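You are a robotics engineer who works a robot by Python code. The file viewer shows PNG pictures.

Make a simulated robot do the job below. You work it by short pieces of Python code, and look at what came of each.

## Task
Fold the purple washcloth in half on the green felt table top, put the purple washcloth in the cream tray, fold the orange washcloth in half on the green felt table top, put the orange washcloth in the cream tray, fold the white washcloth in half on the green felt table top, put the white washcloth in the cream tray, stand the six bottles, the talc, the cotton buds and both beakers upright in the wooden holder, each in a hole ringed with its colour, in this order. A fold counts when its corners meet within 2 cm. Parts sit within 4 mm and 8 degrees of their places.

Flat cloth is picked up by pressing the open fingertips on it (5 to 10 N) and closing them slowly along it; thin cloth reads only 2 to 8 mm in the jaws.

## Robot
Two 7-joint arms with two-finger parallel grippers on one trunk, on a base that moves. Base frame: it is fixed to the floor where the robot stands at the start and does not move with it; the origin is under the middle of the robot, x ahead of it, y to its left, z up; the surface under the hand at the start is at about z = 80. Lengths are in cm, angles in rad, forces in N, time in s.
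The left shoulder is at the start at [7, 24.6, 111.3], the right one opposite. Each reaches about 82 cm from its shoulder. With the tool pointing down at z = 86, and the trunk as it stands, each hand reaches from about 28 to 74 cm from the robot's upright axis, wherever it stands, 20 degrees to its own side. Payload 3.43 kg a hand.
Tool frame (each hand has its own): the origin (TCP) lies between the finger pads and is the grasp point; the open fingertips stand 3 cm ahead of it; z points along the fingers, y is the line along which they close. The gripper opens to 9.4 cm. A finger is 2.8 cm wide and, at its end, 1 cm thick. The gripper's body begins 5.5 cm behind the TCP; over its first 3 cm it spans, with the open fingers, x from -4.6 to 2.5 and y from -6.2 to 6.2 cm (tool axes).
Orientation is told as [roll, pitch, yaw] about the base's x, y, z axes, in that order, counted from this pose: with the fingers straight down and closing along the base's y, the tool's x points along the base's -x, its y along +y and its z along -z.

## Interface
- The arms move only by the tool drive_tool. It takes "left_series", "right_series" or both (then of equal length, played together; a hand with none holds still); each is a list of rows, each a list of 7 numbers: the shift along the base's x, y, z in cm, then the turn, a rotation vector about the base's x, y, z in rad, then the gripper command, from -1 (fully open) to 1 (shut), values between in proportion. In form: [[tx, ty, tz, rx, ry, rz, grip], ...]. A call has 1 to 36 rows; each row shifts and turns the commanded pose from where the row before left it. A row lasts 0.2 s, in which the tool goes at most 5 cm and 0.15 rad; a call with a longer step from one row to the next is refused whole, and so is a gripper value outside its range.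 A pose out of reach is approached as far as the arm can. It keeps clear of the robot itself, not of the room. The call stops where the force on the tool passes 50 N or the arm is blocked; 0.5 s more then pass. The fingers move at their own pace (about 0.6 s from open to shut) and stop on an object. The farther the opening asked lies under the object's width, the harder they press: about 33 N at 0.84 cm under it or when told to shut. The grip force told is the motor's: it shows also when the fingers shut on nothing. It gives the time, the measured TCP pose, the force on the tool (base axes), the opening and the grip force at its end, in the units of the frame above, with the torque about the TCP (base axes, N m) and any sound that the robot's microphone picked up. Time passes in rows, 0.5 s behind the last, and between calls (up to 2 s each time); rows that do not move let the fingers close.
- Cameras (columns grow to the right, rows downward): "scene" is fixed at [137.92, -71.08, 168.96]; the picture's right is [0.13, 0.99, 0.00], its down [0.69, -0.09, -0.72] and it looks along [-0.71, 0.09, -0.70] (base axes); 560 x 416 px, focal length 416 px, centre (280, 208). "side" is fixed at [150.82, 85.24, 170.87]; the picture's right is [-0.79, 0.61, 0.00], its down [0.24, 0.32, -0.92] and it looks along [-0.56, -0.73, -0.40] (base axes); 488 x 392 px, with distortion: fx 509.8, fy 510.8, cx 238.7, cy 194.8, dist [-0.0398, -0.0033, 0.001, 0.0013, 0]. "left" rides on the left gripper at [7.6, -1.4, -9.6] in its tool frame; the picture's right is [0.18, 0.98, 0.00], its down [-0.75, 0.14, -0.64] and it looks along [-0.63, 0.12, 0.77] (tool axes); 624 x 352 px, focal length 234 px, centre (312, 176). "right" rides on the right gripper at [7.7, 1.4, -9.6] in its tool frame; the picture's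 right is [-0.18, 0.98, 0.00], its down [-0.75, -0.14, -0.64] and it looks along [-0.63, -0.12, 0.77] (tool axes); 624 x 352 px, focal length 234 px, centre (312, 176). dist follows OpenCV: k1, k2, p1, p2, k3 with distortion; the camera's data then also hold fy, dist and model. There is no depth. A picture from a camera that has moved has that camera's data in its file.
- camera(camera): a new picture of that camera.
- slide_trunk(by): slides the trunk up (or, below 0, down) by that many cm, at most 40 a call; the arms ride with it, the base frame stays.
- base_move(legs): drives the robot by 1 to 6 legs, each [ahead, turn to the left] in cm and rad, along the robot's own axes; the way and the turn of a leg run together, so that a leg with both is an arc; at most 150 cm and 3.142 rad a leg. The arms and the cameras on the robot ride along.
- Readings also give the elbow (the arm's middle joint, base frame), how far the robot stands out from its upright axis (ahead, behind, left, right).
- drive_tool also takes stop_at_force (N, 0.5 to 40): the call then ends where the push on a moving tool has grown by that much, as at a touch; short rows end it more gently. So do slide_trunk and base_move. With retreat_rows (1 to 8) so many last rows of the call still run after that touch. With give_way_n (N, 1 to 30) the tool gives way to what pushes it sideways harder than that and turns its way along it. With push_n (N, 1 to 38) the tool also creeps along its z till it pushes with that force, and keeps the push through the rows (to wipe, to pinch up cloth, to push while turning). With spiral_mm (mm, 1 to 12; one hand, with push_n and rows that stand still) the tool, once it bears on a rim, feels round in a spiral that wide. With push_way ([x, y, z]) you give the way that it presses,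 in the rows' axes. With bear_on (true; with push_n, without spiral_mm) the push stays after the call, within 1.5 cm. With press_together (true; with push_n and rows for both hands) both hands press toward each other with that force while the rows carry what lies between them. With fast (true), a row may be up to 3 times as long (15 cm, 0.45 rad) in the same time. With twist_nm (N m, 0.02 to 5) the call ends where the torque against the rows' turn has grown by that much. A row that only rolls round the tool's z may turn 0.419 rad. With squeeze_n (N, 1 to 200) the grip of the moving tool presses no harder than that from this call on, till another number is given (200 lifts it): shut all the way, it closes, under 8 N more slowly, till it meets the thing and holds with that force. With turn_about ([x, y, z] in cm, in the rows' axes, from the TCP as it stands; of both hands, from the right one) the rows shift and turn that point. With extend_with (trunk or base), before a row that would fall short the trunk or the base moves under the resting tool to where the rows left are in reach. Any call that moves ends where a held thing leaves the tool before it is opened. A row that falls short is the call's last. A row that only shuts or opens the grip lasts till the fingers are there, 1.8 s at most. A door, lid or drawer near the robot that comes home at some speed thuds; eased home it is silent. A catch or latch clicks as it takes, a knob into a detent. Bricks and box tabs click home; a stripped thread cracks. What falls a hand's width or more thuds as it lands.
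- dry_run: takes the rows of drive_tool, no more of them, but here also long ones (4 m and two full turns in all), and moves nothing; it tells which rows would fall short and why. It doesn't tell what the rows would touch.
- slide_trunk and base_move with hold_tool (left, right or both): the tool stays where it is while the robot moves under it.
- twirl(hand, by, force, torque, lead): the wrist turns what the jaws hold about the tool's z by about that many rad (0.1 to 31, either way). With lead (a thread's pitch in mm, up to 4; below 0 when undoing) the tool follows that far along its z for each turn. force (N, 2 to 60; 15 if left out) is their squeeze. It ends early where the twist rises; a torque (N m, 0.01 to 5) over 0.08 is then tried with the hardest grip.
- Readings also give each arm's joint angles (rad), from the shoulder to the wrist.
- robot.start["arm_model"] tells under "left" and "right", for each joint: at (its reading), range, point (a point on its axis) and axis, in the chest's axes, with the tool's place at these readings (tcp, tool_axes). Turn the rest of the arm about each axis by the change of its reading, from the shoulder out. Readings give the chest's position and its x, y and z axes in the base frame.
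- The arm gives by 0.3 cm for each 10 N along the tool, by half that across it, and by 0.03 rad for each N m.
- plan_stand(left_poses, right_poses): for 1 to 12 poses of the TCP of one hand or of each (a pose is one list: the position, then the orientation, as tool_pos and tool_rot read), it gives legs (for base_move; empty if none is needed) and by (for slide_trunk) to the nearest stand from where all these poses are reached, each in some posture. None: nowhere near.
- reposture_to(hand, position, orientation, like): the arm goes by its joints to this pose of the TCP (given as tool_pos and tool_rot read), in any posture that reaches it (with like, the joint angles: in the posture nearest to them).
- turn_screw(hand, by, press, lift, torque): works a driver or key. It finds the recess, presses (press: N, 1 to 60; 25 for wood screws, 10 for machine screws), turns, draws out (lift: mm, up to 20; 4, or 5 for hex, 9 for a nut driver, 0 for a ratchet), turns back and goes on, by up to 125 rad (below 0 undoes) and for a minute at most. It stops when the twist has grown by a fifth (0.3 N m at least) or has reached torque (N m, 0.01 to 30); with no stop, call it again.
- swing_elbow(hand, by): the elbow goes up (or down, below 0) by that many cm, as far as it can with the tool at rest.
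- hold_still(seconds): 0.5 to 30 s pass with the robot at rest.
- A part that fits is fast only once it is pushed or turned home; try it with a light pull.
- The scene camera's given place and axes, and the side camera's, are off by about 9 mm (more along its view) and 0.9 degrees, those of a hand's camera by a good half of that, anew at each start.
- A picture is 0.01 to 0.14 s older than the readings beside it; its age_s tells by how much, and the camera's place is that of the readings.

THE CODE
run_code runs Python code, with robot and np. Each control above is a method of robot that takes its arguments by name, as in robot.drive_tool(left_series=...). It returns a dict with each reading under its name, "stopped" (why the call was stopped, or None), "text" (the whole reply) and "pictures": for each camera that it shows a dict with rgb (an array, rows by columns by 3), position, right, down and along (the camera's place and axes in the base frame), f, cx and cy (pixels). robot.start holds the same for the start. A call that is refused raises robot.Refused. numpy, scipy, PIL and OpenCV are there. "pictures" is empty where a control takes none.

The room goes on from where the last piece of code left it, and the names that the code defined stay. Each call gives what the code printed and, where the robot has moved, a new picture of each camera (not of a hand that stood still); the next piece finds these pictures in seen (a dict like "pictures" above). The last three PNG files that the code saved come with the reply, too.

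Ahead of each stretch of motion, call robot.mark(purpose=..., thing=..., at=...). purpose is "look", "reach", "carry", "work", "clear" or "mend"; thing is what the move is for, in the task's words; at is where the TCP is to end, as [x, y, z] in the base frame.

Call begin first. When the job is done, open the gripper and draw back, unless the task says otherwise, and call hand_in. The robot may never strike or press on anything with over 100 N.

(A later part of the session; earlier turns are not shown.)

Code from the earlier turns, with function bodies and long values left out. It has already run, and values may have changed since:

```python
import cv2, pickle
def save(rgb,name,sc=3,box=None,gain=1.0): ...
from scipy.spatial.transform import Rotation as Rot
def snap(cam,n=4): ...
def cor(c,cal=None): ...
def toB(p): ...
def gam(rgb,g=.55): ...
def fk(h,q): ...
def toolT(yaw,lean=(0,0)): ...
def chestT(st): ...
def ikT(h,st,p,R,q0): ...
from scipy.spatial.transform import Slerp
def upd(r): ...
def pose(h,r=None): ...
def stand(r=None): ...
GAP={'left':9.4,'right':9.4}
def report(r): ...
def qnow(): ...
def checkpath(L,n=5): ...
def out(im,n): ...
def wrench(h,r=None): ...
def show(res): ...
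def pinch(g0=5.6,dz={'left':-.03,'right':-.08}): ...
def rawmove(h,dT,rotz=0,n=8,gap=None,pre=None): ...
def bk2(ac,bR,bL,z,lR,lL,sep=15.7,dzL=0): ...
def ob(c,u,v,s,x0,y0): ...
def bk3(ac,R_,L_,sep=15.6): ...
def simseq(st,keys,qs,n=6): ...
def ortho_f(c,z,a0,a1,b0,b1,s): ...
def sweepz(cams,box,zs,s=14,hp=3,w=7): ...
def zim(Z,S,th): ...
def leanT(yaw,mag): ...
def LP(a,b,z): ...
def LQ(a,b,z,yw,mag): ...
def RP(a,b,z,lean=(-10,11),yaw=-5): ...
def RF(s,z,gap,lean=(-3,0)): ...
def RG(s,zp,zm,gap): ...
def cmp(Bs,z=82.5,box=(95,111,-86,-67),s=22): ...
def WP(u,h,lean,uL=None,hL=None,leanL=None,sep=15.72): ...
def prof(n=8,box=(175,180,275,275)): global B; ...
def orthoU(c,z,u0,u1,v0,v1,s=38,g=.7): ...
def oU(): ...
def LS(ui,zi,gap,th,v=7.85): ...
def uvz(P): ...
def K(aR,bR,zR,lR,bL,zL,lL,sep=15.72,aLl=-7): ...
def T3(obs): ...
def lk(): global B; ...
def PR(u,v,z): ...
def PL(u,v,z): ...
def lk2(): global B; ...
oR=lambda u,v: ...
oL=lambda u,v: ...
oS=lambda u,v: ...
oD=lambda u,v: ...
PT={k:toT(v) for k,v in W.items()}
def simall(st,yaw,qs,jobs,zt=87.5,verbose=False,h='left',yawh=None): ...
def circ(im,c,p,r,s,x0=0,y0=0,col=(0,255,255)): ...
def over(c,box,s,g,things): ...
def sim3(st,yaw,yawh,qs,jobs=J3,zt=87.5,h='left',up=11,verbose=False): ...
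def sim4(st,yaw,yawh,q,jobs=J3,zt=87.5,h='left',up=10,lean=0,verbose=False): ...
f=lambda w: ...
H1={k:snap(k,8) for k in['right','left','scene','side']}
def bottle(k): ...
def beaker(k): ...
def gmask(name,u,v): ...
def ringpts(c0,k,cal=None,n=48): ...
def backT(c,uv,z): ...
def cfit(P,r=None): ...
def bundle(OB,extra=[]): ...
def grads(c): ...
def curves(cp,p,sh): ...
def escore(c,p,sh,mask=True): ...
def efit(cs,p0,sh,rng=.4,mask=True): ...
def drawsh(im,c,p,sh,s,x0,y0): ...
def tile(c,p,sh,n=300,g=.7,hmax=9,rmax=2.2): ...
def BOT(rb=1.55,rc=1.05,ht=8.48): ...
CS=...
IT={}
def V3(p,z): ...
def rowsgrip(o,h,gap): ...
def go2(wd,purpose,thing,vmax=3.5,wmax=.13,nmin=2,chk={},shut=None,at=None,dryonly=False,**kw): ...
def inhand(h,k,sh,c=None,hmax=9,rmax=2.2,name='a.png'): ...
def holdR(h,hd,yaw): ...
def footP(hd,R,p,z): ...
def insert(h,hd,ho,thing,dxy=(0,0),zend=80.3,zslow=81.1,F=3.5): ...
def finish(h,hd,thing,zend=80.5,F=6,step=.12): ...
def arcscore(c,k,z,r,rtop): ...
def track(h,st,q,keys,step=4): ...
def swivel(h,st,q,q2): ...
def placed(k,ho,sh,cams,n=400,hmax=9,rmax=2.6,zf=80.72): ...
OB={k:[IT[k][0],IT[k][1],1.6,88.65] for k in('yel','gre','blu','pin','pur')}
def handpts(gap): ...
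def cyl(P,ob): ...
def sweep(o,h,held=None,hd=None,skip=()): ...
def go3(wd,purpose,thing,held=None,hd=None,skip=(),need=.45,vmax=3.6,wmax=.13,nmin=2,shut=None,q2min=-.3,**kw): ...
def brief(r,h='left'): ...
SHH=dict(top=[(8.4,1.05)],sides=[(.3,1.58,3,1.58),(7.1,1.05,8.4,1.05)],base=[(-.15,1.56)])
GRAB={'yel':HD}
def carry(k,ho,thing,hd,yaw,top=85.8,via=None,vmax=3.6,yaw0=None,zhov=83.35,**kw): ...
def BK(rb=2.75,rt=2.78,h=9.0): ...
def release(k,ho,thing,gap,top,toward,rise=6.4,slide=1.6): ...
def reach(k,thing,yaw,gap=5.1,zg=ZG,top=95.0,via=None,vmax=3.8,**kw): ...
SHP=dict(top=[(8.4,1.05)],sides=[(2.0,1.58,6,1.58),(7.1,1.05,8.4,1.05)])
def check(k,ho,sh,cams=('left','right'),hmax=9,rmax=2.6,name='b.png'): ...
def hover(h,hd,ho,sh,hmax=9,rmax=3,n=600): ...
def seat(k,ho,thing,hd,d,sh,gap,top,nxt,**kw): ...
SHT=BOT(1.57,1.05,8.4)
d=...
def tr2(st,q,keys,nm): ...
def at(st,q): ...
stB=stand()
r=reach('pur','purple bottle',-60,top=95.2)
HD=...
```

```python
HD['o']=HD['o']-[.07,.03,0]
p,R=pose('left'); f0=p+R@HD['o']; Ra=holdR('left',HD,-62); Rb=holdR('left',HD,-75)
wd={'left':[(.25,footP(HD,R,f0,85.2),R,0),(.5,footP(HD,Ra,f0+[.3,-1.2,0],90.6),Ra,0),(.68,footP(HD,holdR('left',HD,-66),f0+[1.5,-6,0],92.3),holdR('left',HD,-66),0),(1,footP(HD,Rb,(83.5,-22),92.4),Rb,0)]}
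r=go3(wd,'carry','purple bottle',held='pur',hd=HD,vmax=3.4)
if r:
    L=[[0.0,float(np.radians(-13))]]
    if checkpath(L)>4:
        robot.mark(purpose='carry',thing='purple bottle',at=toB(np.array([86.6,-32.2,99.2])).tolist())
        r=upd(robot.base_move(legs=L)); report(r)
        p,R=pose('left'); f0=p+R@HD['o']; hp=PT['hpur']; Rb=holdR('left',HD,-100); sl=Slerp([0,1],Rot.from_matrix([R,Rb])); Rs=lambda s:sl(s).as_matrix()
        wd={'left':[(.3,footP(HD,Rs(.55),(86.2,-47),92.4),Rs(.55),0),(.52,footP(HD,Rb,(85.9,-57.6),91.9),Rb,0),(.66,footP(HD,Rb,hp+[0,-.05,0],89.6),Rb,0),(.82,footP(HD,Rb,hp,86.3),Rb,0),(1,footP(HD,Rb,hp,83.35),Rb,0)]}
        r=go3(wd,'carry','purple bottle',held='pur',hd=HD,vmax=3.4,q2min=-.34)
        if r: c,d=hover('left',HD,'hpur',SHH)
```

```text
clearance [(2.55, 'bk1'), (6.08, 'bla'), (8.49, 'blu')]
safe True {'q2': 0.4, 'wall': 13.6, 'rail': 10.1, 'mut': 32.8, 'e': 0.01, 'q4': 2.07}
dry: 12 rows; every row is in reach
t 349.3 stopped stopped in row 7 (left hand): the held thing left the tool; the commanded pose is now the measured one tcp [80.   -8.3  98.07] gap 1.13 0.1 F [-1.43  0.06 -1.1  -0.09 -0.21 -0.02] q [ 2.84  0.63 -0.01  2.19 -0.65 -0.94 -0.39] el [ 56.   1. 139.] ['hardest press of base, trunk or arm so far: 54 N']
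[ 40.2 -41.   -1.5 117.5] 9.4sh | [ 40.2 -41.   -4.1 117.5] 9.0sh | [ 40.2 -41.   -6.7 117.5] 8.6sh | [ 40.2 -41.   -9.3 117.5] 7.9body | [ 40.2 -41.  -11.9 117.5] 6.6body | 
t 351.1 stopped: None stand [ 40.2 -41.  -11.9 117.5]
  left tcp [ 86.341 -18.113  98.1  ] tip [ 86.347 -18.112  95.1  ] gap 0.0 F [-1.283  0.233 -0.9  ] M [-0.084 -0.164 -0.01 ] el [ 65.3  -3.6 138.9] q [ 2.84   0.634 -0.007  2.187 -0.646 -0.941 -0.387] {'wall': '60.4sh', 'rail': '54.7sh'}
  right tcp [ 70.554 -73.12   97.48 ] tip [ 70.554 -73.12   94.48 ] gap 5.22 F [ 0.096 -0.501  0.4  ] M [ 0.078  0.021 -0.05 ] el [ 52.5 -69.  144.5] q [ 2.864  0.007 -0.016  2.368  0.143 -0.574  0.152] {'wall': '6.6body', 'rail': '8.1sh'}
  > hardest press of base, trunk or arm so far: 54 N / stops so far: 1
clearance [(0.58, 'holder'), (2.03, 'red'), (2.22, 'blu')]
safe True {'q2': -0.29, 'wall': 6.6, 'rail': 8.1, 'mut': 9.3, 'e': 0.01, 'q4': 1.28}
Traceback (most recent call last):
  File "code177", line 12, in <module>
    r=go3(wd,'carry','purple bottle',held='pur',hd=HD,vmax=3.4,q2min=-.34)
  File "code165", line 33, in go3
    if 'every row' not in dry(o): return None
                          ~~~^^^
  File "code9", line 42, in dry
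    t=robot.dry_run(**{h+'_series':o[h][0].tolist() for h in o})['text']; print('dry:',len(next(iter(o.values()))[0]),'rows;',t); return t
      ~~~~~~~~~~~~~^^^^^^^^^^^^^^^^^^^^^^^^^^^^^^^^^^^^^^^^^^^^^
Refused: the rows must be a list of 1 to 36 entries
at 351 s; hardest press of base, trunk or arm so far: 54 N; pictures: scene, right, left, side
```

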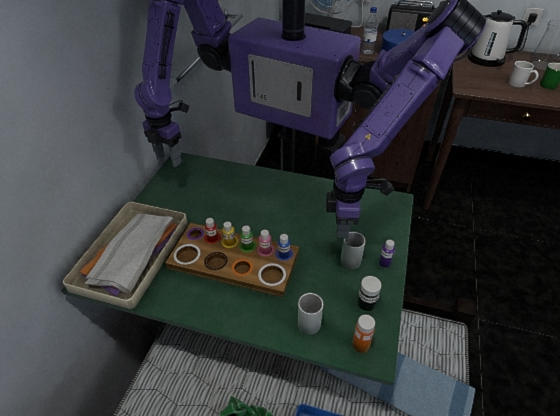

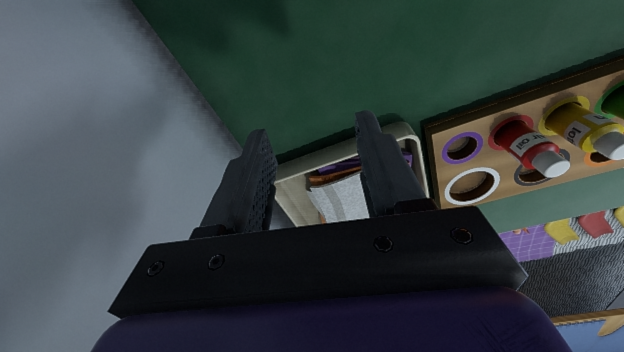

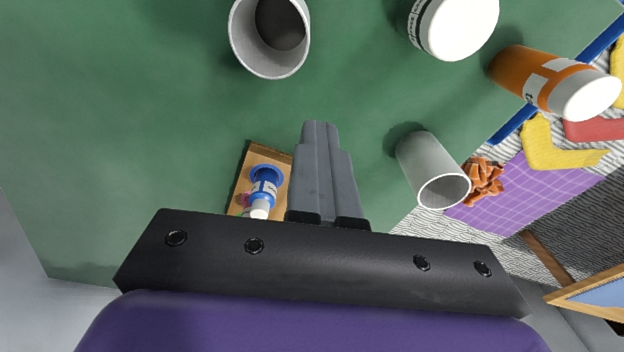

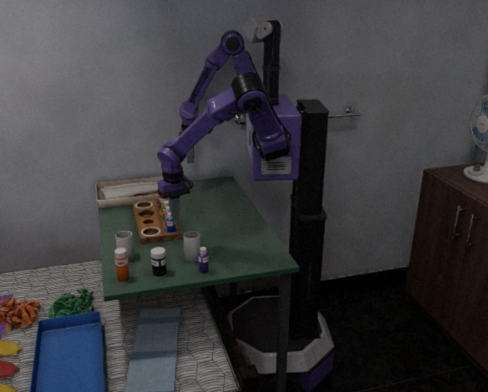

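```python
Sn={k:cor(snap(k,10)) for k in('scene','side','left')}
So={k:cor(H1[k]) for k in('scene','side')}
for nm,S_ in(('before',So),('now',Sn)):
    print(nm,[np.round(efit([S_[k]],IT['pur'],SHT,.9)[0][:2],2) for k in('scene','side')],np.round(efit([S_['scene'],S_['side']],IT['pur'],SHT,.9)[0][:2],2))
out(np.vstack([np.hstack([tile(S_[k],IT['pur'],SHT,420,.7,9,3.5) for k in('scene','side')]) for S_ in(So,Sn)]),'a.png')
stC=stand()
for yw in(-10,-35,-60,-85):
    print(yw); q=tr2(stC,qnow()['left'],[pose('left'),(V3(IT['pur']+[1,-2,0],94.3),toolT(yw)),(V3(IT['pur'],92),toolT(yw)),(V3(IT['pur'],86.3),toolT(yw))],'pur')
    q=tr2(stC,q,[at(stC,q),(V3(IT['pur'],92),toolT(yw)),(np.array([87.5,-11,93.]),toolT(-70)),(np.array([90,-25,96.]),toolT(-90)),(V3(PT['hpur'],97),toolT(-100)),(V3(PT['hpur'],88),toolT(-100))],'hpur')
```

```text
before [array([79.06, -6.09]), array([79.24, -6.3 ])] [79.2  -6.13]
now [array([79.2 , -6.13]), array([79.42, -6.26])] [79.38 -6.16]
-10
   pur   q [ 2.6   0.48 -0.5   2.26 -0.44 -0.24 -0.09] q1<2.91 q2 0.37..0.63 q4<2.33 dq 0.24 e 0.00 el [ 70.  -7. 138.]
   hpur  q [ 2.01 -0.35  0.63  1.25 -0.31 -1.02 -0.28] q1<2.83 q2 -0.35..0.63 q4<2.32 dq 0.28 e 0.00 el [ 74. -35. 127.]
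-35
   pur   q [ 2.62  0.51 -0.5   2.26 -0.56 -0.25 -0.41] q1<2.92 q2 0.41..0.63 q4<2.33 dq 0.24 e 0.00 el [ 70.  -6. 137.]
   hpur  q [ 2.03 -0.38  0.6   1.25 -0.25 -1.   -0.32] q1<2.86 q2 -0.38..0.58 q4<2.32 dq 0.17 e 0.00 el [ 74. -35. 127.]
-60
   pur   q [ 2.64  0.55 -0.5   2.26 -0.7  -0.28 -0.72] q1<2.94 q2 0.44..0.66 q4<2.33 dq 0.30 e 0.00 el [ 69.  -5. 137.]
   hpur  q [ 2.02 -0.36  0.62  1.25 -0.29 -1.01 -0.29] q1<2.90 q2 -0.36..0.55 q4<2.32 dq 0.17 e 0.00 el [ 74. -35. 127.]
-85
   pur   q [ 2.63  0.54 -0.5   2.26 -0.66 -0.27 -1.19] q1<2.94 q2 0.45..0.70 q4<2.33 dq 0.40 e 0.00 el [ 69.  -6. 137.]
   hpur  q [ 2.02 -0.36  0.61  1.25 -0.27 -1.01 -0.3 ] q1<2.89 q2 -0.36..0.54 q4<2.32 dq 0.16 e 0.00 el [ 74. -35. 127.]
at 351 s; hardest press of base, trunk or arm so far: 54 N; pictures: a.png
```

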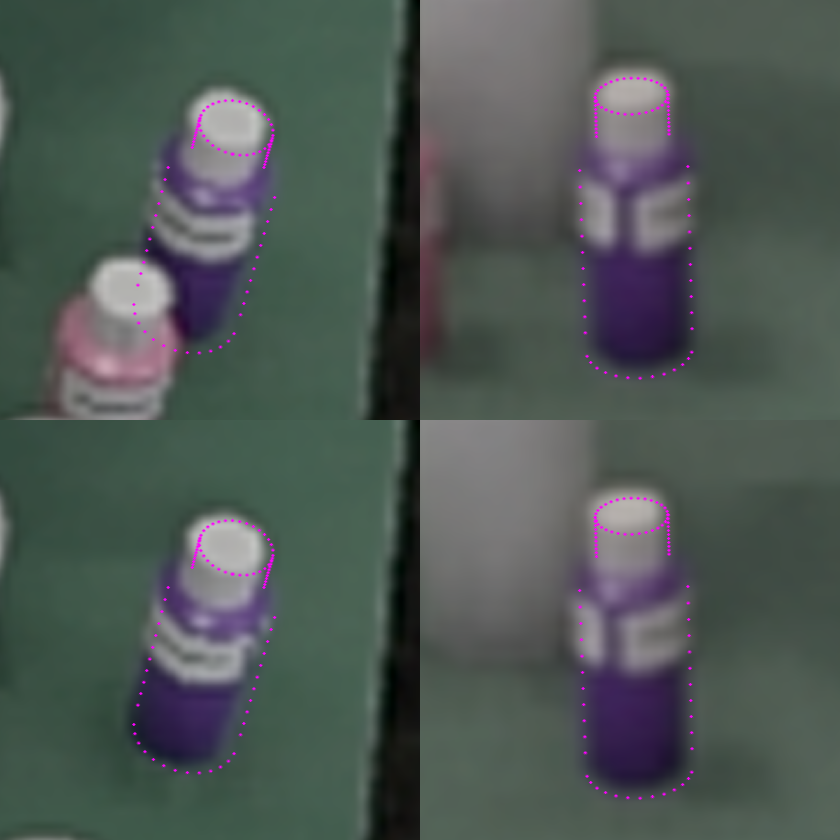

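```python
IT['pur']=np.array([79.57,-5.85,80.22]); OB['pur'][:2]=IT['pur'][:2]; GAP['left']=0.0
p=IT['pur']; Rb=toolT(-45)
wd={'left':[(.3,np.array([82.3,-10.8,95.6]),toolT(-62),3.6),(.5,V3(p+[.5,-.9,0],93.6),toolT(-48),5.4),(.62,V3(p,91.6),Rb,5.4),(1,V3(p,86.1),Rb,5.4)]}
r=go3(wd,'mend','purple bottle',vmax=2.8,shut=True,squeeze_n=30)
if r and not r['stopped']: HD=GRAB['pur']=inhand('left','pur',SHH)
```

```text
clearance [(1.1, 'pur'), (2.35, 'bk1'), (6.16, 'bla')]
safe True {'q2': 0.45, 'wall': 6.6, 'rail': 8.1, 'mut': 36.9, 'e': 0.0, 'q4': 2.19}
dry: 14 rows; every row is in reach
t 354.6 stopped None tcp [79.57 -5.79 86.14] gap 3.1 33.0 F [-2.88  0.98 -1.8  -0.19 -0.38 -0.02] q [ 2.62  0.53 -0.5   2.25 -0.6  -0.26 -0.56] el [ 70.  -6. 137.] ['hardest press of base, trunk or arm so far: 54 N']
pur at [79.57 -5.71] planned [79.57 -5.85] foot in tool [0.07 0.06 5.92] foot-fit [ 0.06 -0.04] top-fit [0. 0.]
at 355 s; hardest press of base, trunk or arm so far: 54 N; pictures: scene, left, side, a.png
```

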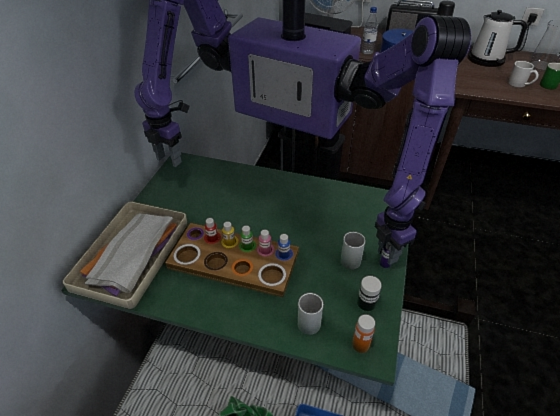

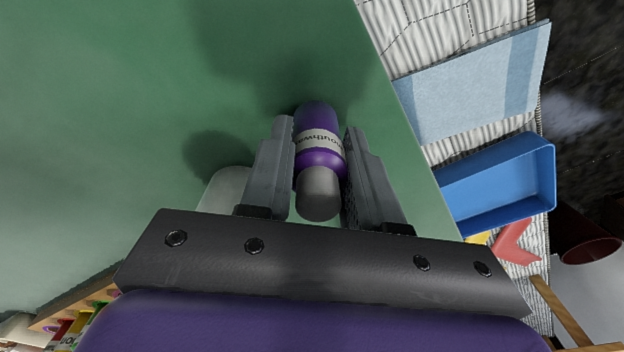

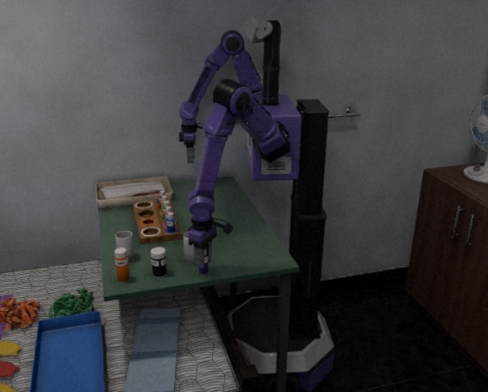

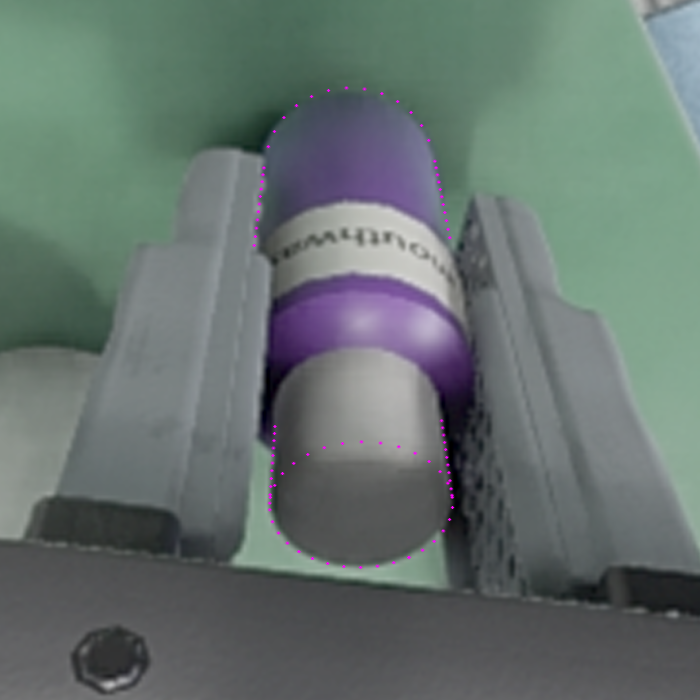

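```python
def slipcheck(hd,sh,c=None):
    c=c or cor(snap('left',4)); c0=hd['c']; a=c['rgb'][95:225,285:350].astype(float); b=c0['rgb'][95:225,285:350].astype(float)
    out(np.hstack([cv2.resize(gam(x['rgb'][70:235,245:385],.8),None,fx=4,fy=4,interpolation=cv2.INTER_CUBIC) for x in(c0,c)]),'a.png'); return c
p,R=pose('left'); w0=wrench('left')
robot.mark(purpose='carry',thing='purple bottle',at=toB(p+[0,0,2.5]).tolist())
r=upd(robot.drive_tool(left_series=[[0,0,.5,0,0,0,1]]*5,stop_at_force=12)); brief(r); print(np.round(wrench('left')-w0,2))
c=slipcheck(HD,SHH); save(gam(snap('side',6)['rgb']),'b.png',10,(175,215,235,285))
```

```text
t 356.1 stopped None tcp [79.54 -5.82 88.58] gap 3.1 32.9 F [ 0.15 -0.37 -0.6   0.05  0.02 -0.03] q [ 2.72  0.51 -0.53  2.28 -0.56 -0.34 -0.56] el [ 67.  -6. 139.] ['hardest press of base, trunk or arm so far: 54 N']
[ 3.04 -1.35  1.2   0.24  0.4  -0.01]
at 356 s; hardest press of base, trunk or arm so far: 54 N; pictures: scene, left, side, a.png, b.png
```

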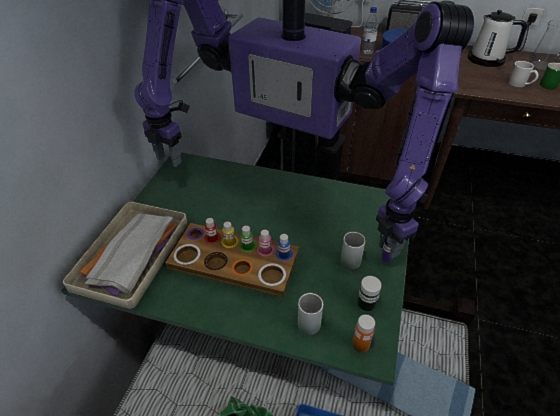

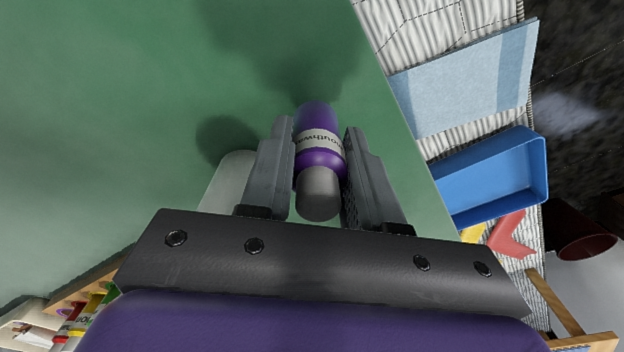

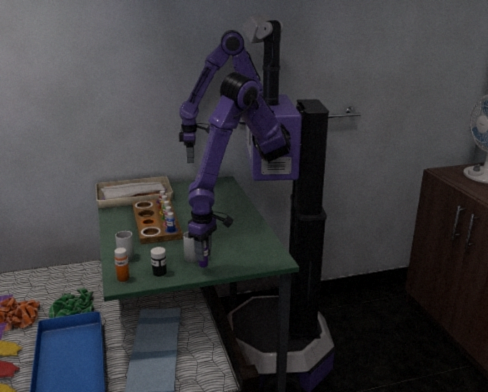

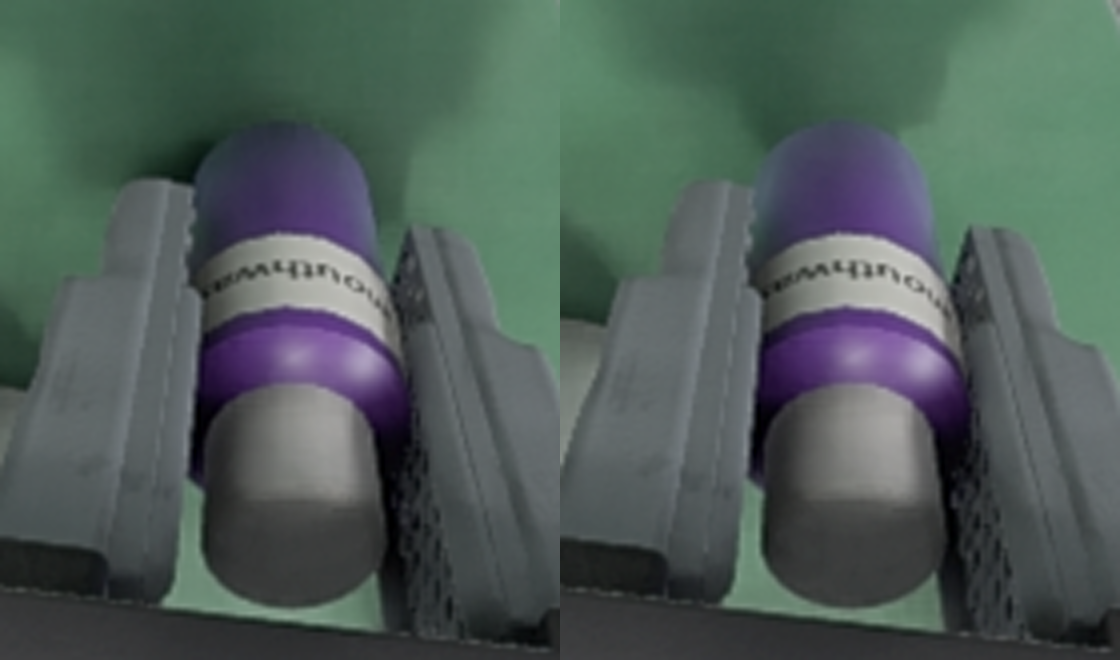

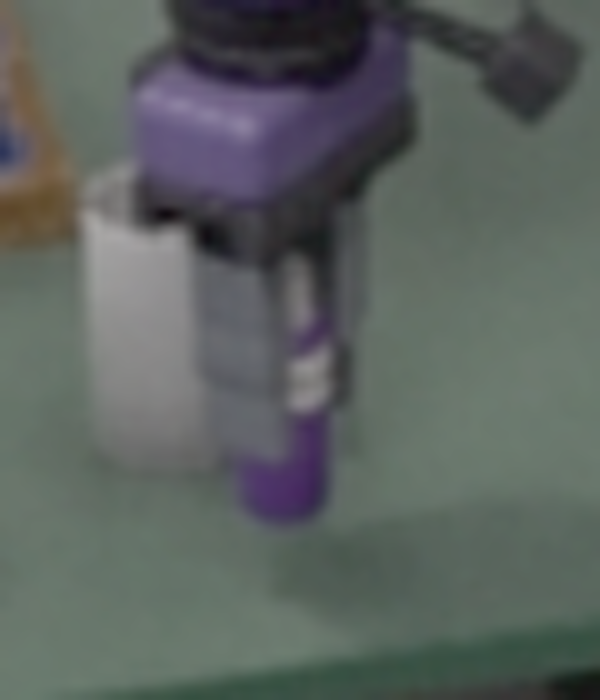

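```python
HD['o']=HD['o']-[.07,.03,0]
def route(hd,pts,slow=None):
    p0,R0_=pose('left'); f0=p0+R0_@hd['o']; P=np.array([f0]+[x[:3] for x in pts]); L=np.linalg.norm(np.diff(P,axis=0),axis=1)*np.array(slow or [1]*len(pts)); T=np.cumsum(L)/L.sum()
    return {'left':[(t,np.array(x[:3])-holdR('left',hd,x[3])@hd['o'],holdR('left',hd,x[3]),0) for t,x in zip(T,pts)]}
hp=PT['hpur']
wd=route(HD,[(82,-6.7,85.8,-50),(87,-10.9,87.8,-62),(90.3,-20,87.8,-78),(92.2,-36,87.4,-92),(92.2,-51.5,87.0,-100),(90.0,-58.8,86.0,-102),(86.4,-59.6,84.7,-102),(hp[0],hp[1],83.35,-102)],[1.3,1.1,1,1,1,1.2,1.5,2.6])
r=go3(wd,'carry','purple bottle',held='pur',hd=HD,vmax=3.3,q2min=-.39)
if r and not r['stopped']: slipcheck(HD,SHH); import shutil; shutil.copy('a.png','b.png'); c,d=hover('left',HD,'hpur',SHH)
```

```text
clearance [(0.58, 'holder'), (1.37, 'red'), (1.55, 'bk1')]
safe True {'q2': -0.37, 'wall': 6.6, 'rail': 8.1, 'mut': 9.6, 'e': 0.01, 'q4': 1.15}
dry: 26 rows; every row is in reach
t 361.8 stopped None tcp [ 85.85 -59.53  89.3 ] gap 3.1 32.6 F [ 2.9  -0.76  1.9   0.18  0.42  0.02] q [ 1.96 -0.25  0.78  1.26 -0.5  -1.12 -0.17] el [ 76. -33. 126.] ['hardest press of base, trunk or arm so far: 54 N']
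foot [ 85.89 -59.53  83.38] seen [ 85.92 -59.52] top [ 85.88 -59.5 ] rings [[0.05, 0.13]] own [0.03 0.12] to go [-0.06  0.15]
at 362 s; hardest press of base, trunk or arm so far: 54 N; pictures: scene, left, side, b.png, a.png
```

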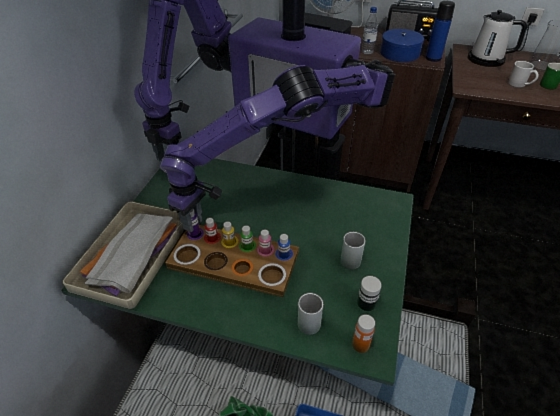

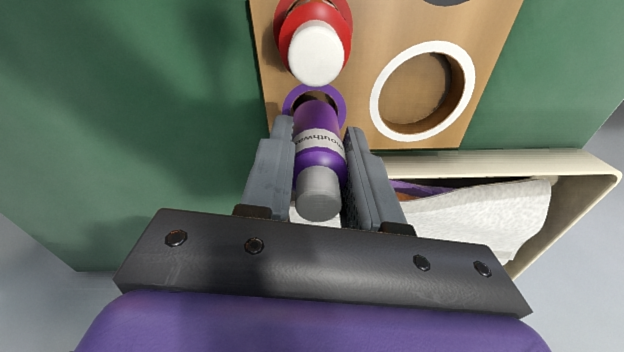

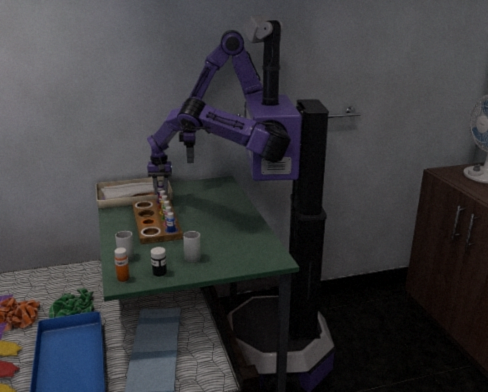

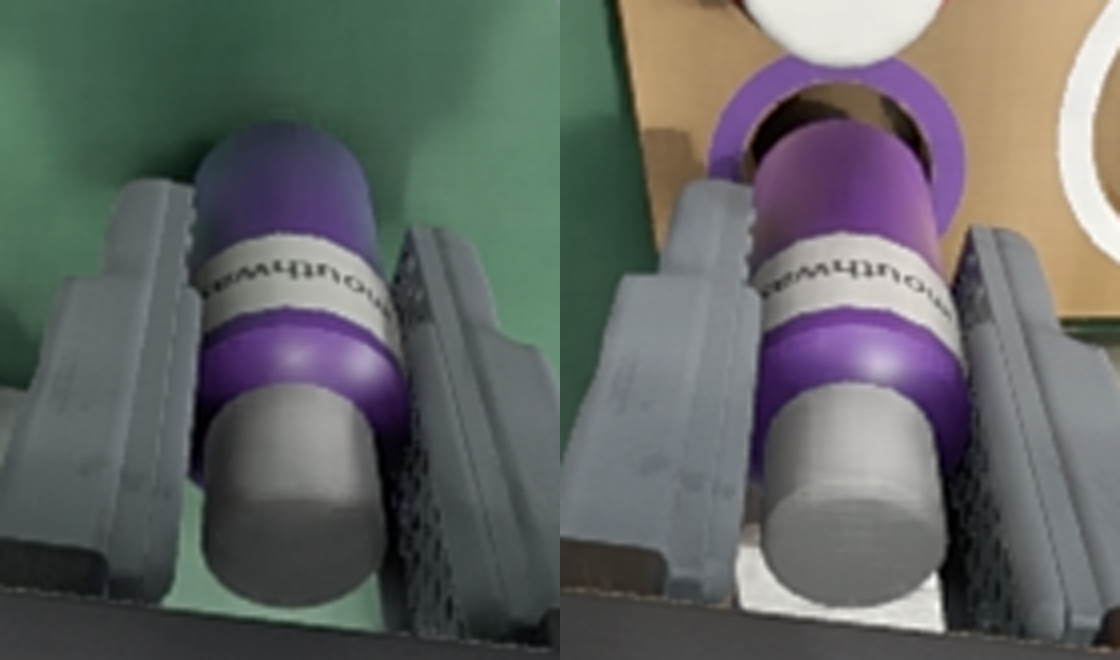

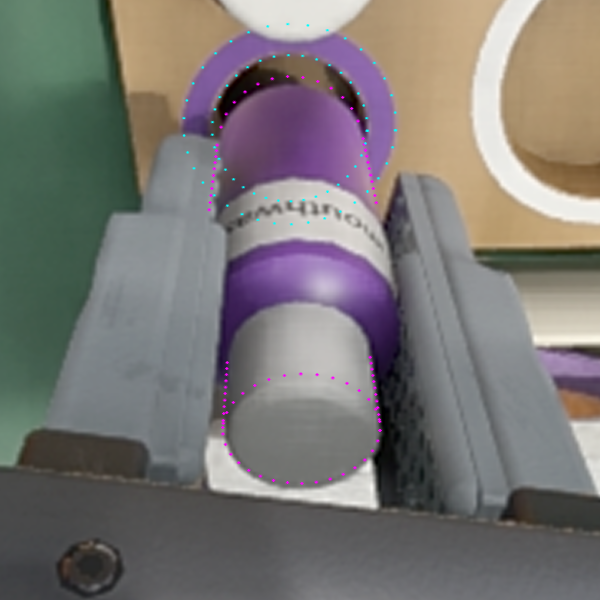

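```python
ok=seat('pur','hpur','purple bottle',HD,d*.9,SHP,5.1,89.45,IT['ora'],rise=7.6,slide=1.0)
cL=Sn['left']; cb=GRAB['blu']['c']
save(gam(cL['rgb'],.8),'a.png',5,(385,0,624,150))
def JAR(rb,rc,ht,hb): return dict(top=[(ht,rc)],sides=[(.3,rb,hb,rb),(ht-1.2,rc,ht-.2,rc)],base=[(-.15,rb)])
for k,cs,grid in(('ora',[cL,cb,CS['A7','right'],CS['Bw2','right']],[(rb,rc,ht,7.5) for rb in(1.9,1.95,2.0) for rc in(1.7,1.8,1.9) for ht in(10.1,10.25,10.4)]),('bla',[cL,cb,CS['Bw2','left'],CS['H1','right']],[(rb,rc,ht,5.5) for rb in(2.3,2.35,2.4) for rc in(2.1,2.2,2.3) for ht in(8.0,8.15,8.3)])):
    res_=[]
    for g_ in grid:
        q,s=efit(cs,IT[k],JAR(*g_),.35); res_.append((round(float(s),3),g_,np.round(q[:2],2).tolist()))
    print(k,sorted(res_)[::-1][:4]); _,g_,q=max(res_); IT[k]=V3(q,80.22); globals()['SH_'+k]=JAR(*g_); globals()['T_'+k]=np.hstack([tile(x,IT[k],JAR(*g_),330,.8,10.5,2.5) for x in cs])
out(np.vstack([T_ora,T_bla]),'c.png')
```

```text
t 364.4 stopped: stopped in row 10 (left hand): the force on the tool changed by as much as was asked; the commanded pose now lies on the row's line, as far along as the tool got foot [ 85.79 -59.31  81.02] dF [-3.12  0.78 -1.9  -0.23 -0.44  0.  ] gap 3.1 33.0 []
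clearance [(1.38, 'holder'), (2.02, 'red'), (5.52, 'yel')]
safe True {'q2': -0.26, 'wall': 6.6, 'rail': 8.1, 'mut': 9.6, 'e': 0.01, 'q4': 1.24}
dry: 7 rows; every row is in reach
t 366.5 stopped None tcp [ 85.89 -58.39  94.55] gap 5.1 0.3 F [-0.5  -0.1  -0.4   0.   -0.06  0.  ] q [ 2.09 -0.18  0.82  1.35 -0.43 -1.18 -0.18] el [ 75. -31. 130.] ['hardest press of base, trunk or arm so far: 54 N']
pur stands off its hole by [-0.05  0.18] 0.395
ora [(0.302, (2.0, 1.8, 10.1, 7.5), [105.58, -8.66]), (0.294, (2.0, 1.8, 10.25, 7.5), [105.55, -8.66]), (0.288, (2.0, 1.9, 10.1, 7.5), [105.59, -8.65]), (0.287, (1.95, 1.8, 10.25, 7.5), [105.47, -8.65])]
bla [(0.428, (2.35, 2.3, 8.15, 5.5), [93.72, -8.94]), (0.425, (2.4, 2.3, 8.15, 5.5), [93.72, -8.93]), (0.425, (2.3, 2.3, 8.15, 5.5), [93.72, -8.94]), (0.408, (2.4, 2.3, 8.3, 5.5), [93.72, -8.89])]
at 366 s; hardest press of base, trunk or arm so far: 54 N; pictures: scene, left, side, b.png, a.png, c.png
```

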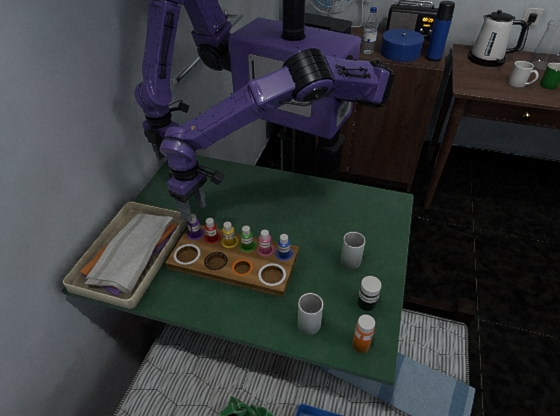

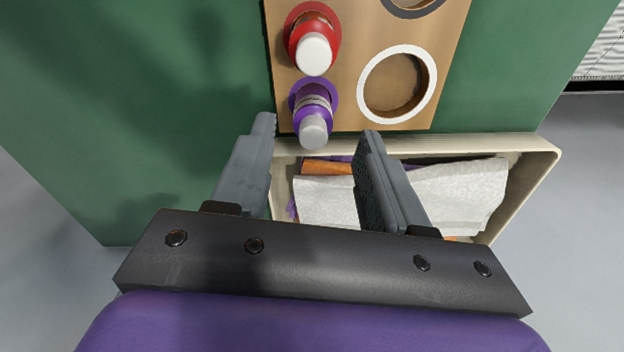

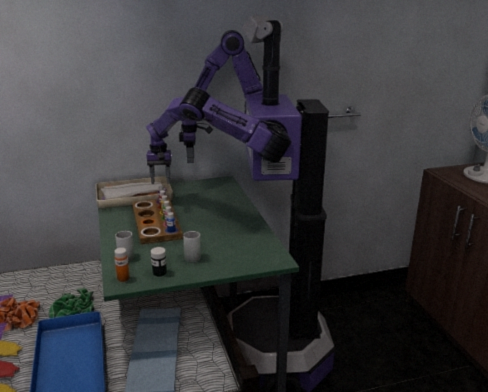

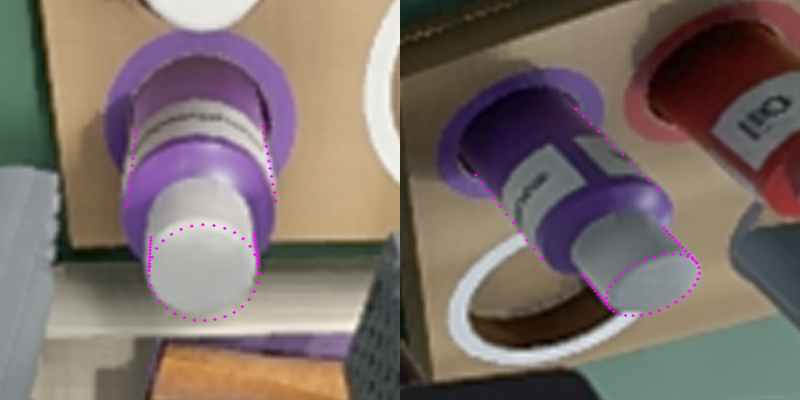

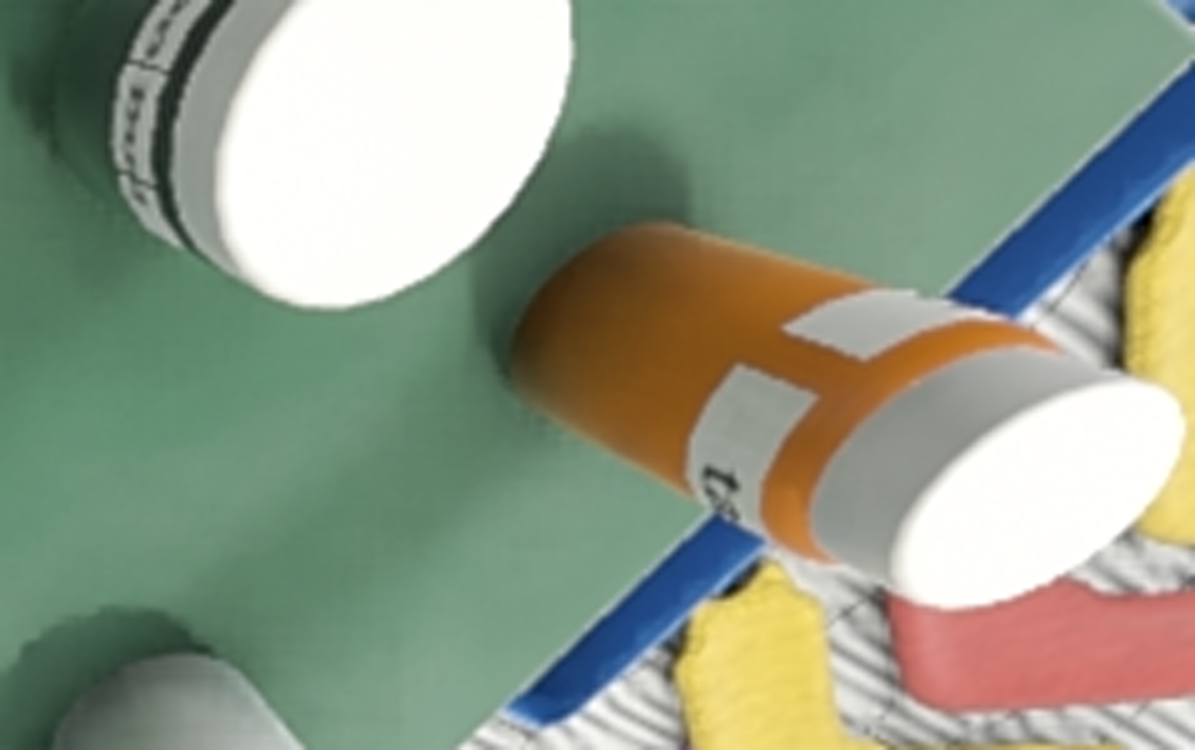

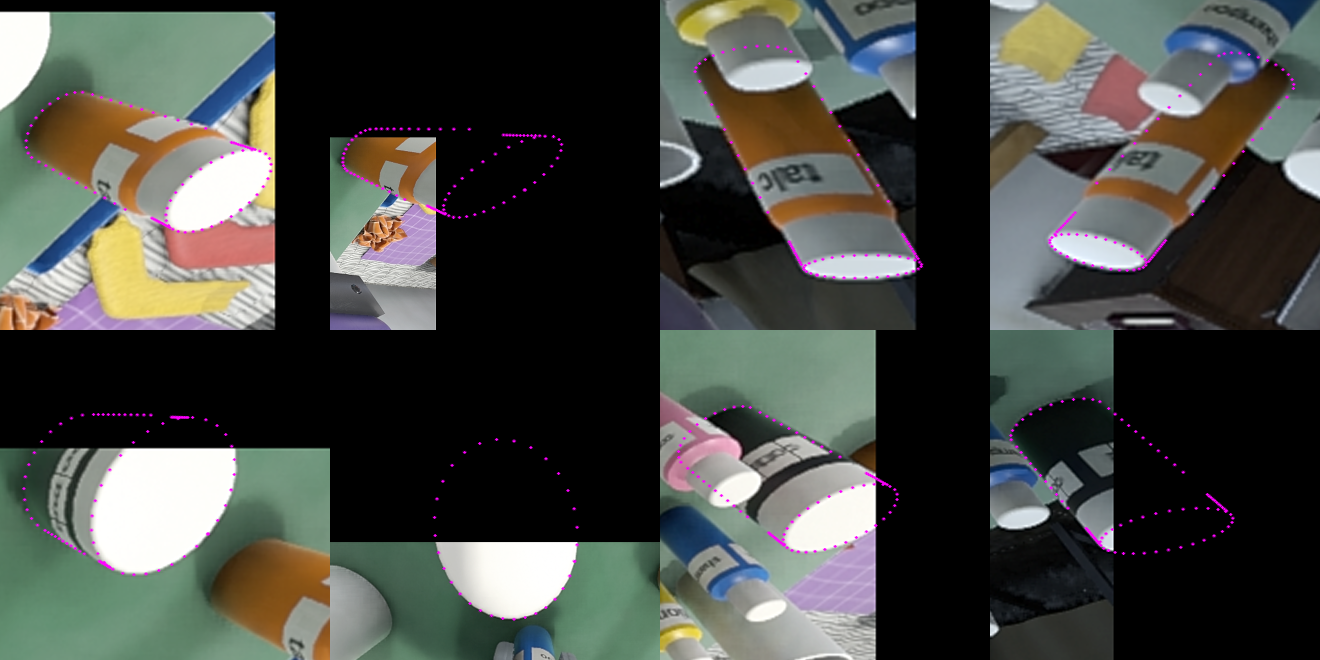

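```python
_go3=go3
def go3(*a,**k):
    r=_go3(*a,**k); return None if (r is None or r['stopped']) else r
OB['ora']=[*IT['ora'][:2],2.02,90.45]; OB['bla']=[*IT['bla'][:2],2.4,88.45]
SHO=dict(top=[(10.15,1.8)],sides=[(.3,2.0,3,2.0),(8.9,1.8,10,1.8)],base=[(-.15,1.98)])
r=reach('ora','talc',-100,gap=6.0,zg=87.2,top=96.3,squeeze_n=26)
if r: HD=GRAB['ora']=inhand('left','ora',SHO,hmax=10.5,rmax=2.6)
```

```text
clearance [(0.96, 'ora'), (2.26, 'pur'), (2.35, 'red')]
safe True {'q2': -0.18, 'wall': 6.6, 'rail': 8.1, 'mut': 10.2, 'e': 0.0, 'q4': 1.16}
dry: 22 rows; every row is in reach
t 371.9 stopped None tcp [105.65  -8.66  87.14] gap 3.94 25.7 F [ 0.26 -0.11  0.1  -0.02  0.07  0.  ] q [ 1.92  0.79  0.53  1.16 -0.61 -1.19 -1.17] el [ 77.  -4. 122.] ['hardest press of base, trunk or arm so far: 54 N']
ora at [105.67  -8.75] planned [105.58  -8.66] foot in tool [-0.08  0.05  6.92] foot-fit [-0.02  0.02] top-fit [ 0.01 -0.01]
at 372 s; hardest press of base, trunk or arm so far: 54 N; pictures: scene, left, side, a.png
```

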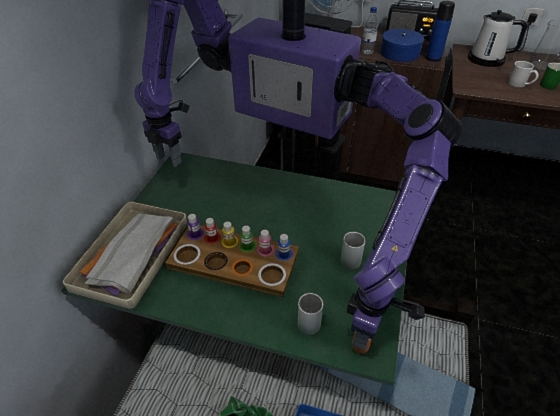

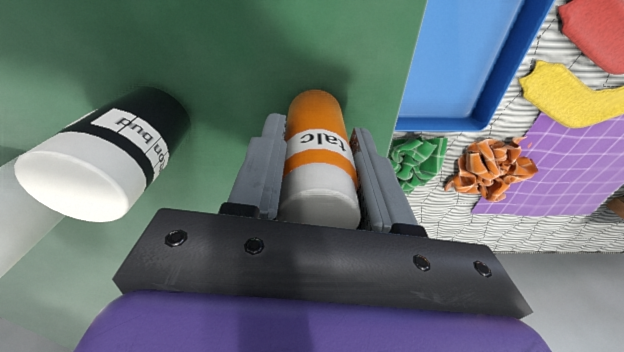

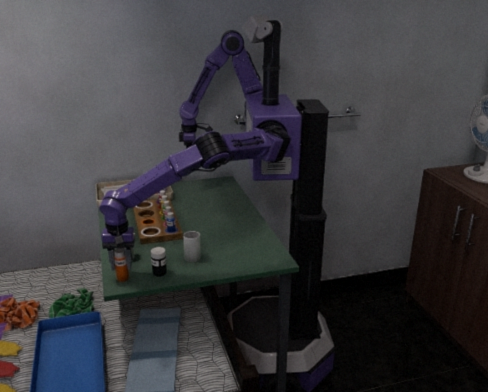

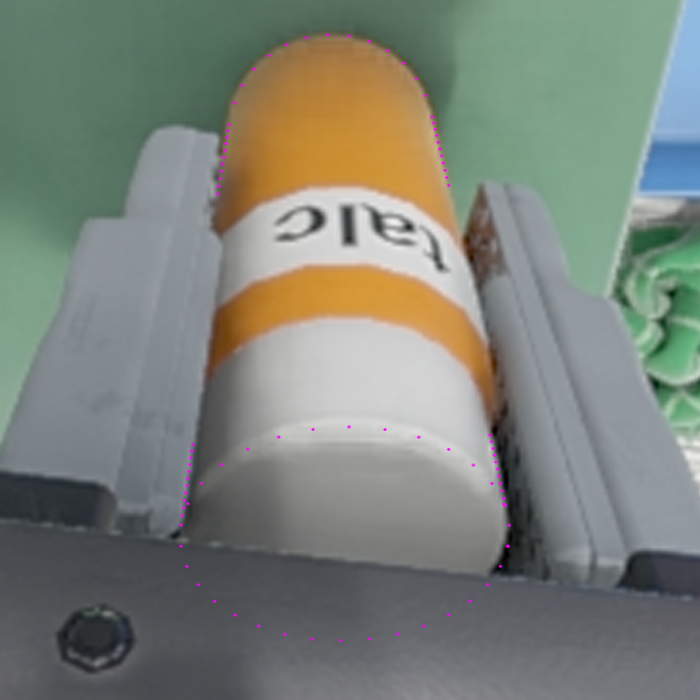

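```python
c=GRAB['ora']['c']; q,s=efit([c,cL,cb],IT['bla'],SH_bla,.25); print('jar',np.round(q,2),efit([c],q,SH_bla,.25)[0]); IT['bla']=q
HD['o']=HD['o']-[.1,.02,0]; hp=PT['hora']
wd=route(HD,[(105.4,-9.0,82.6,-100),(102.6,-11.6,85.6,-100),(98.3,-15.6,86.6,-100),(95.0,-24,86.6,-98),(93.7,-38.5,85.6,-95),(hp[0],hp[1]+.25,84.2,-95),(hp[0],hp[1],83.35,-95)],[1.6,1.2,1,1,1,1.4,2.6])
r=go3(wd,'carry','talc',held='ora',hd=HD,vmax=3.3)
if r: c,d=hover('left',HD,'hora',SHO,hmax=10.5,rmax=3.3)
```

```text
jar [93.72 -8.94 80.22] [93.699 -8.921 80.22 ]
clearance [(0.58, 'holder'), (1.89, 'bk2'), (2.06, 'gre')]
safe True {'q2': 0.21, 'wall': 6.6, 'rail': 8.1, 'mut': 27.3, 'e': 0.0, 'q4': 1.15}
dry: 18 rows; every row is in reach
t 376.0 stopped None tcp [ 93.49 -42.13  90.28] gap 3.94 26.2 F [ 0.11  0.26 -0.2  -0.05  0.02  0.  ] q [ 2.07  0.22  0.66  1.58 -0.65 -1.03 -0.3 ] el [ 79. -19. 129.] ['hardest press of base, trunk or arm so far: 54 N']
foot [ 93.52 -42.32  83.36] seen [ 93.48 -42.2 ] top [ 93.52 -42.2 ] rings [[0.02, 0.09]] own [0.03 0.13] to go [ 0.   -0.05]
at 376 s; hardest press of base, trunk or arm so far: 54 N; pictures: scene, left, side, a.png
```

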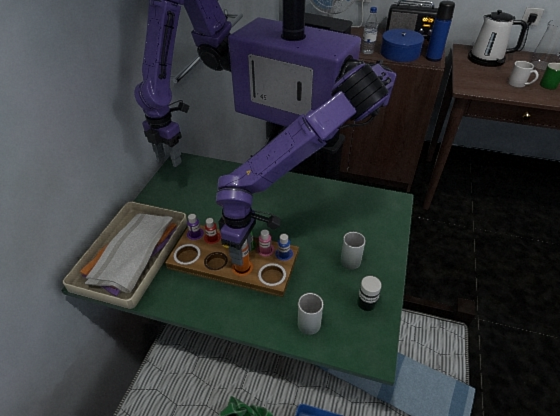

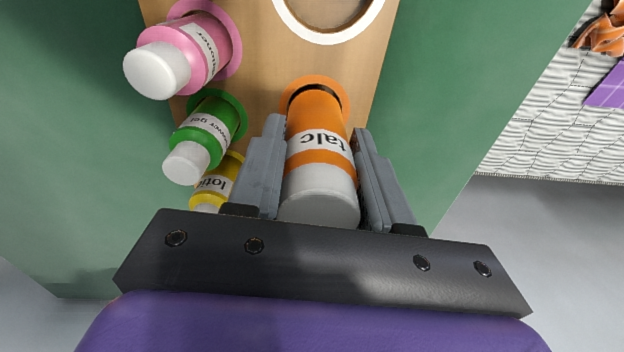

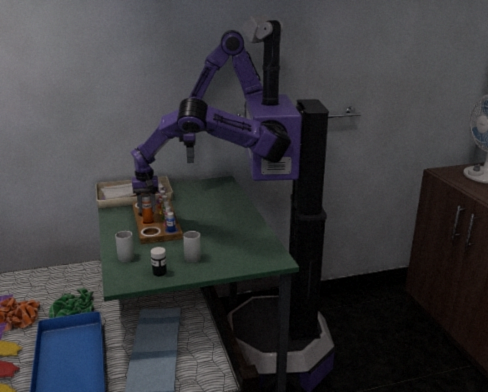

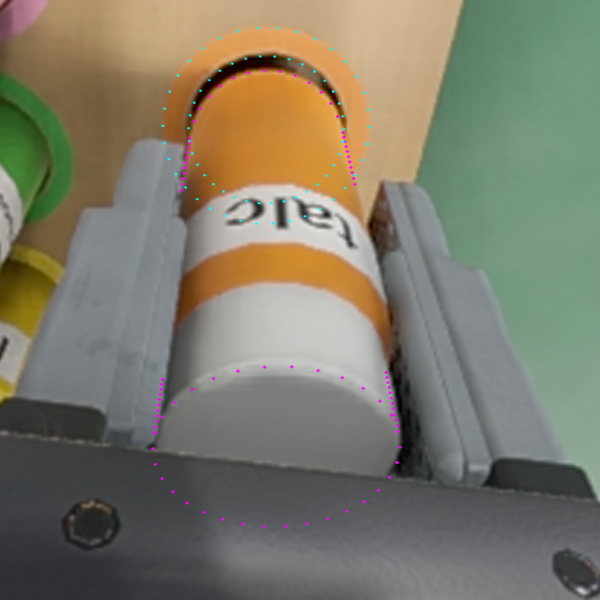

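```python
SHOp=dict(top=[(10.15,1.8)],sides=[(2.2,2.0,7,2.0),(8.9,1.8,10,1.8)])
SHJ=dict(top=[(8.15,2.3)],sides=[(.3,2.38,3,2.38),(7.0,2.3,8,2.3)],base=[(-.15,2.36)])
if seat('ora','hora','talc',HD,d*.8,SHOp,5.9,91.25,IT['bla'],rise=7.6,slide=2.2):
    r=reach('bla','cotton buds',-80,gap=6.7,zg=86.6,top=95.4)
    if r: HD=GRAB['bla']=inhand('left','bla',SHJ,hmax=8.5,rmax=3)
```

```text
t 378.7 stopped: stopped in row 10 (left hand): the force on the tool changed by as much as was asked; the commanded pose now lies on the row's line, as far along as the tool got foot [ 93.53 -42.37  81.02] dF [-0.91 -0.15  0.5   0.05 -0.13  0.01] gap 3.94 25.9 []
clearance [(1.2, 'gre'), (1.99, 'pin'), (2.38, 'holder')]
safe True {'q2': 0.2, 'wall': 6.6, 'rail': 8.1, 'mut': 27.2, 'e': 0.01, 'q4': 1.55}
dry: 7 rows; every row is in reach
t 380.9 stopped None tcp [ 93.68 -40.    95.51] gap 5.92 0.1 F [-0.41 -0.06 -0.7   0.02 -0.03 -0.01] q [ 2.21  0.3   0.65  1.65 -0.57 -1.12 -0.32] el [ 77. -17. 132.] ['hardest press of base, trunk or arm so far: 54 N']
ora stands off its hole by [0.03 0.14] 0.309
clearance [(0.94, 'bla'), (1.66, 'ora'), (3.81, 'pin')]
safe True {'q2': 0.3, 'wall': 6.6, 'rail': 8.1, 'mut': 29.2, 'e': 0.01, 'q4': 1.65}
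dry: 16 rows; every row is in reach
t 385.2 stopped None tcp [93.73 -8.89 86.63] gap 4.64 26.2 F [-0.69 -0.17 -1.3  -0.   -0.08  0.  ] q [ 2.36  1.    0.17  1.77 -0.95 -1.   -0.58] el [ 70.   2. 127.] ['hardest press of base, trunk or arm so far: 54 N']
bla at [93.74 -8.81] planned [93.72 -8.94] foot in tool [0.1  0.05 6.41] foot-fit [-0.01 -0.16] top-fit [ 0.13 -0.13]
at 385 s; hardest press of base, trunk or arm so far: 54 N; pictures: scene, left, side, b.png, a.png
```

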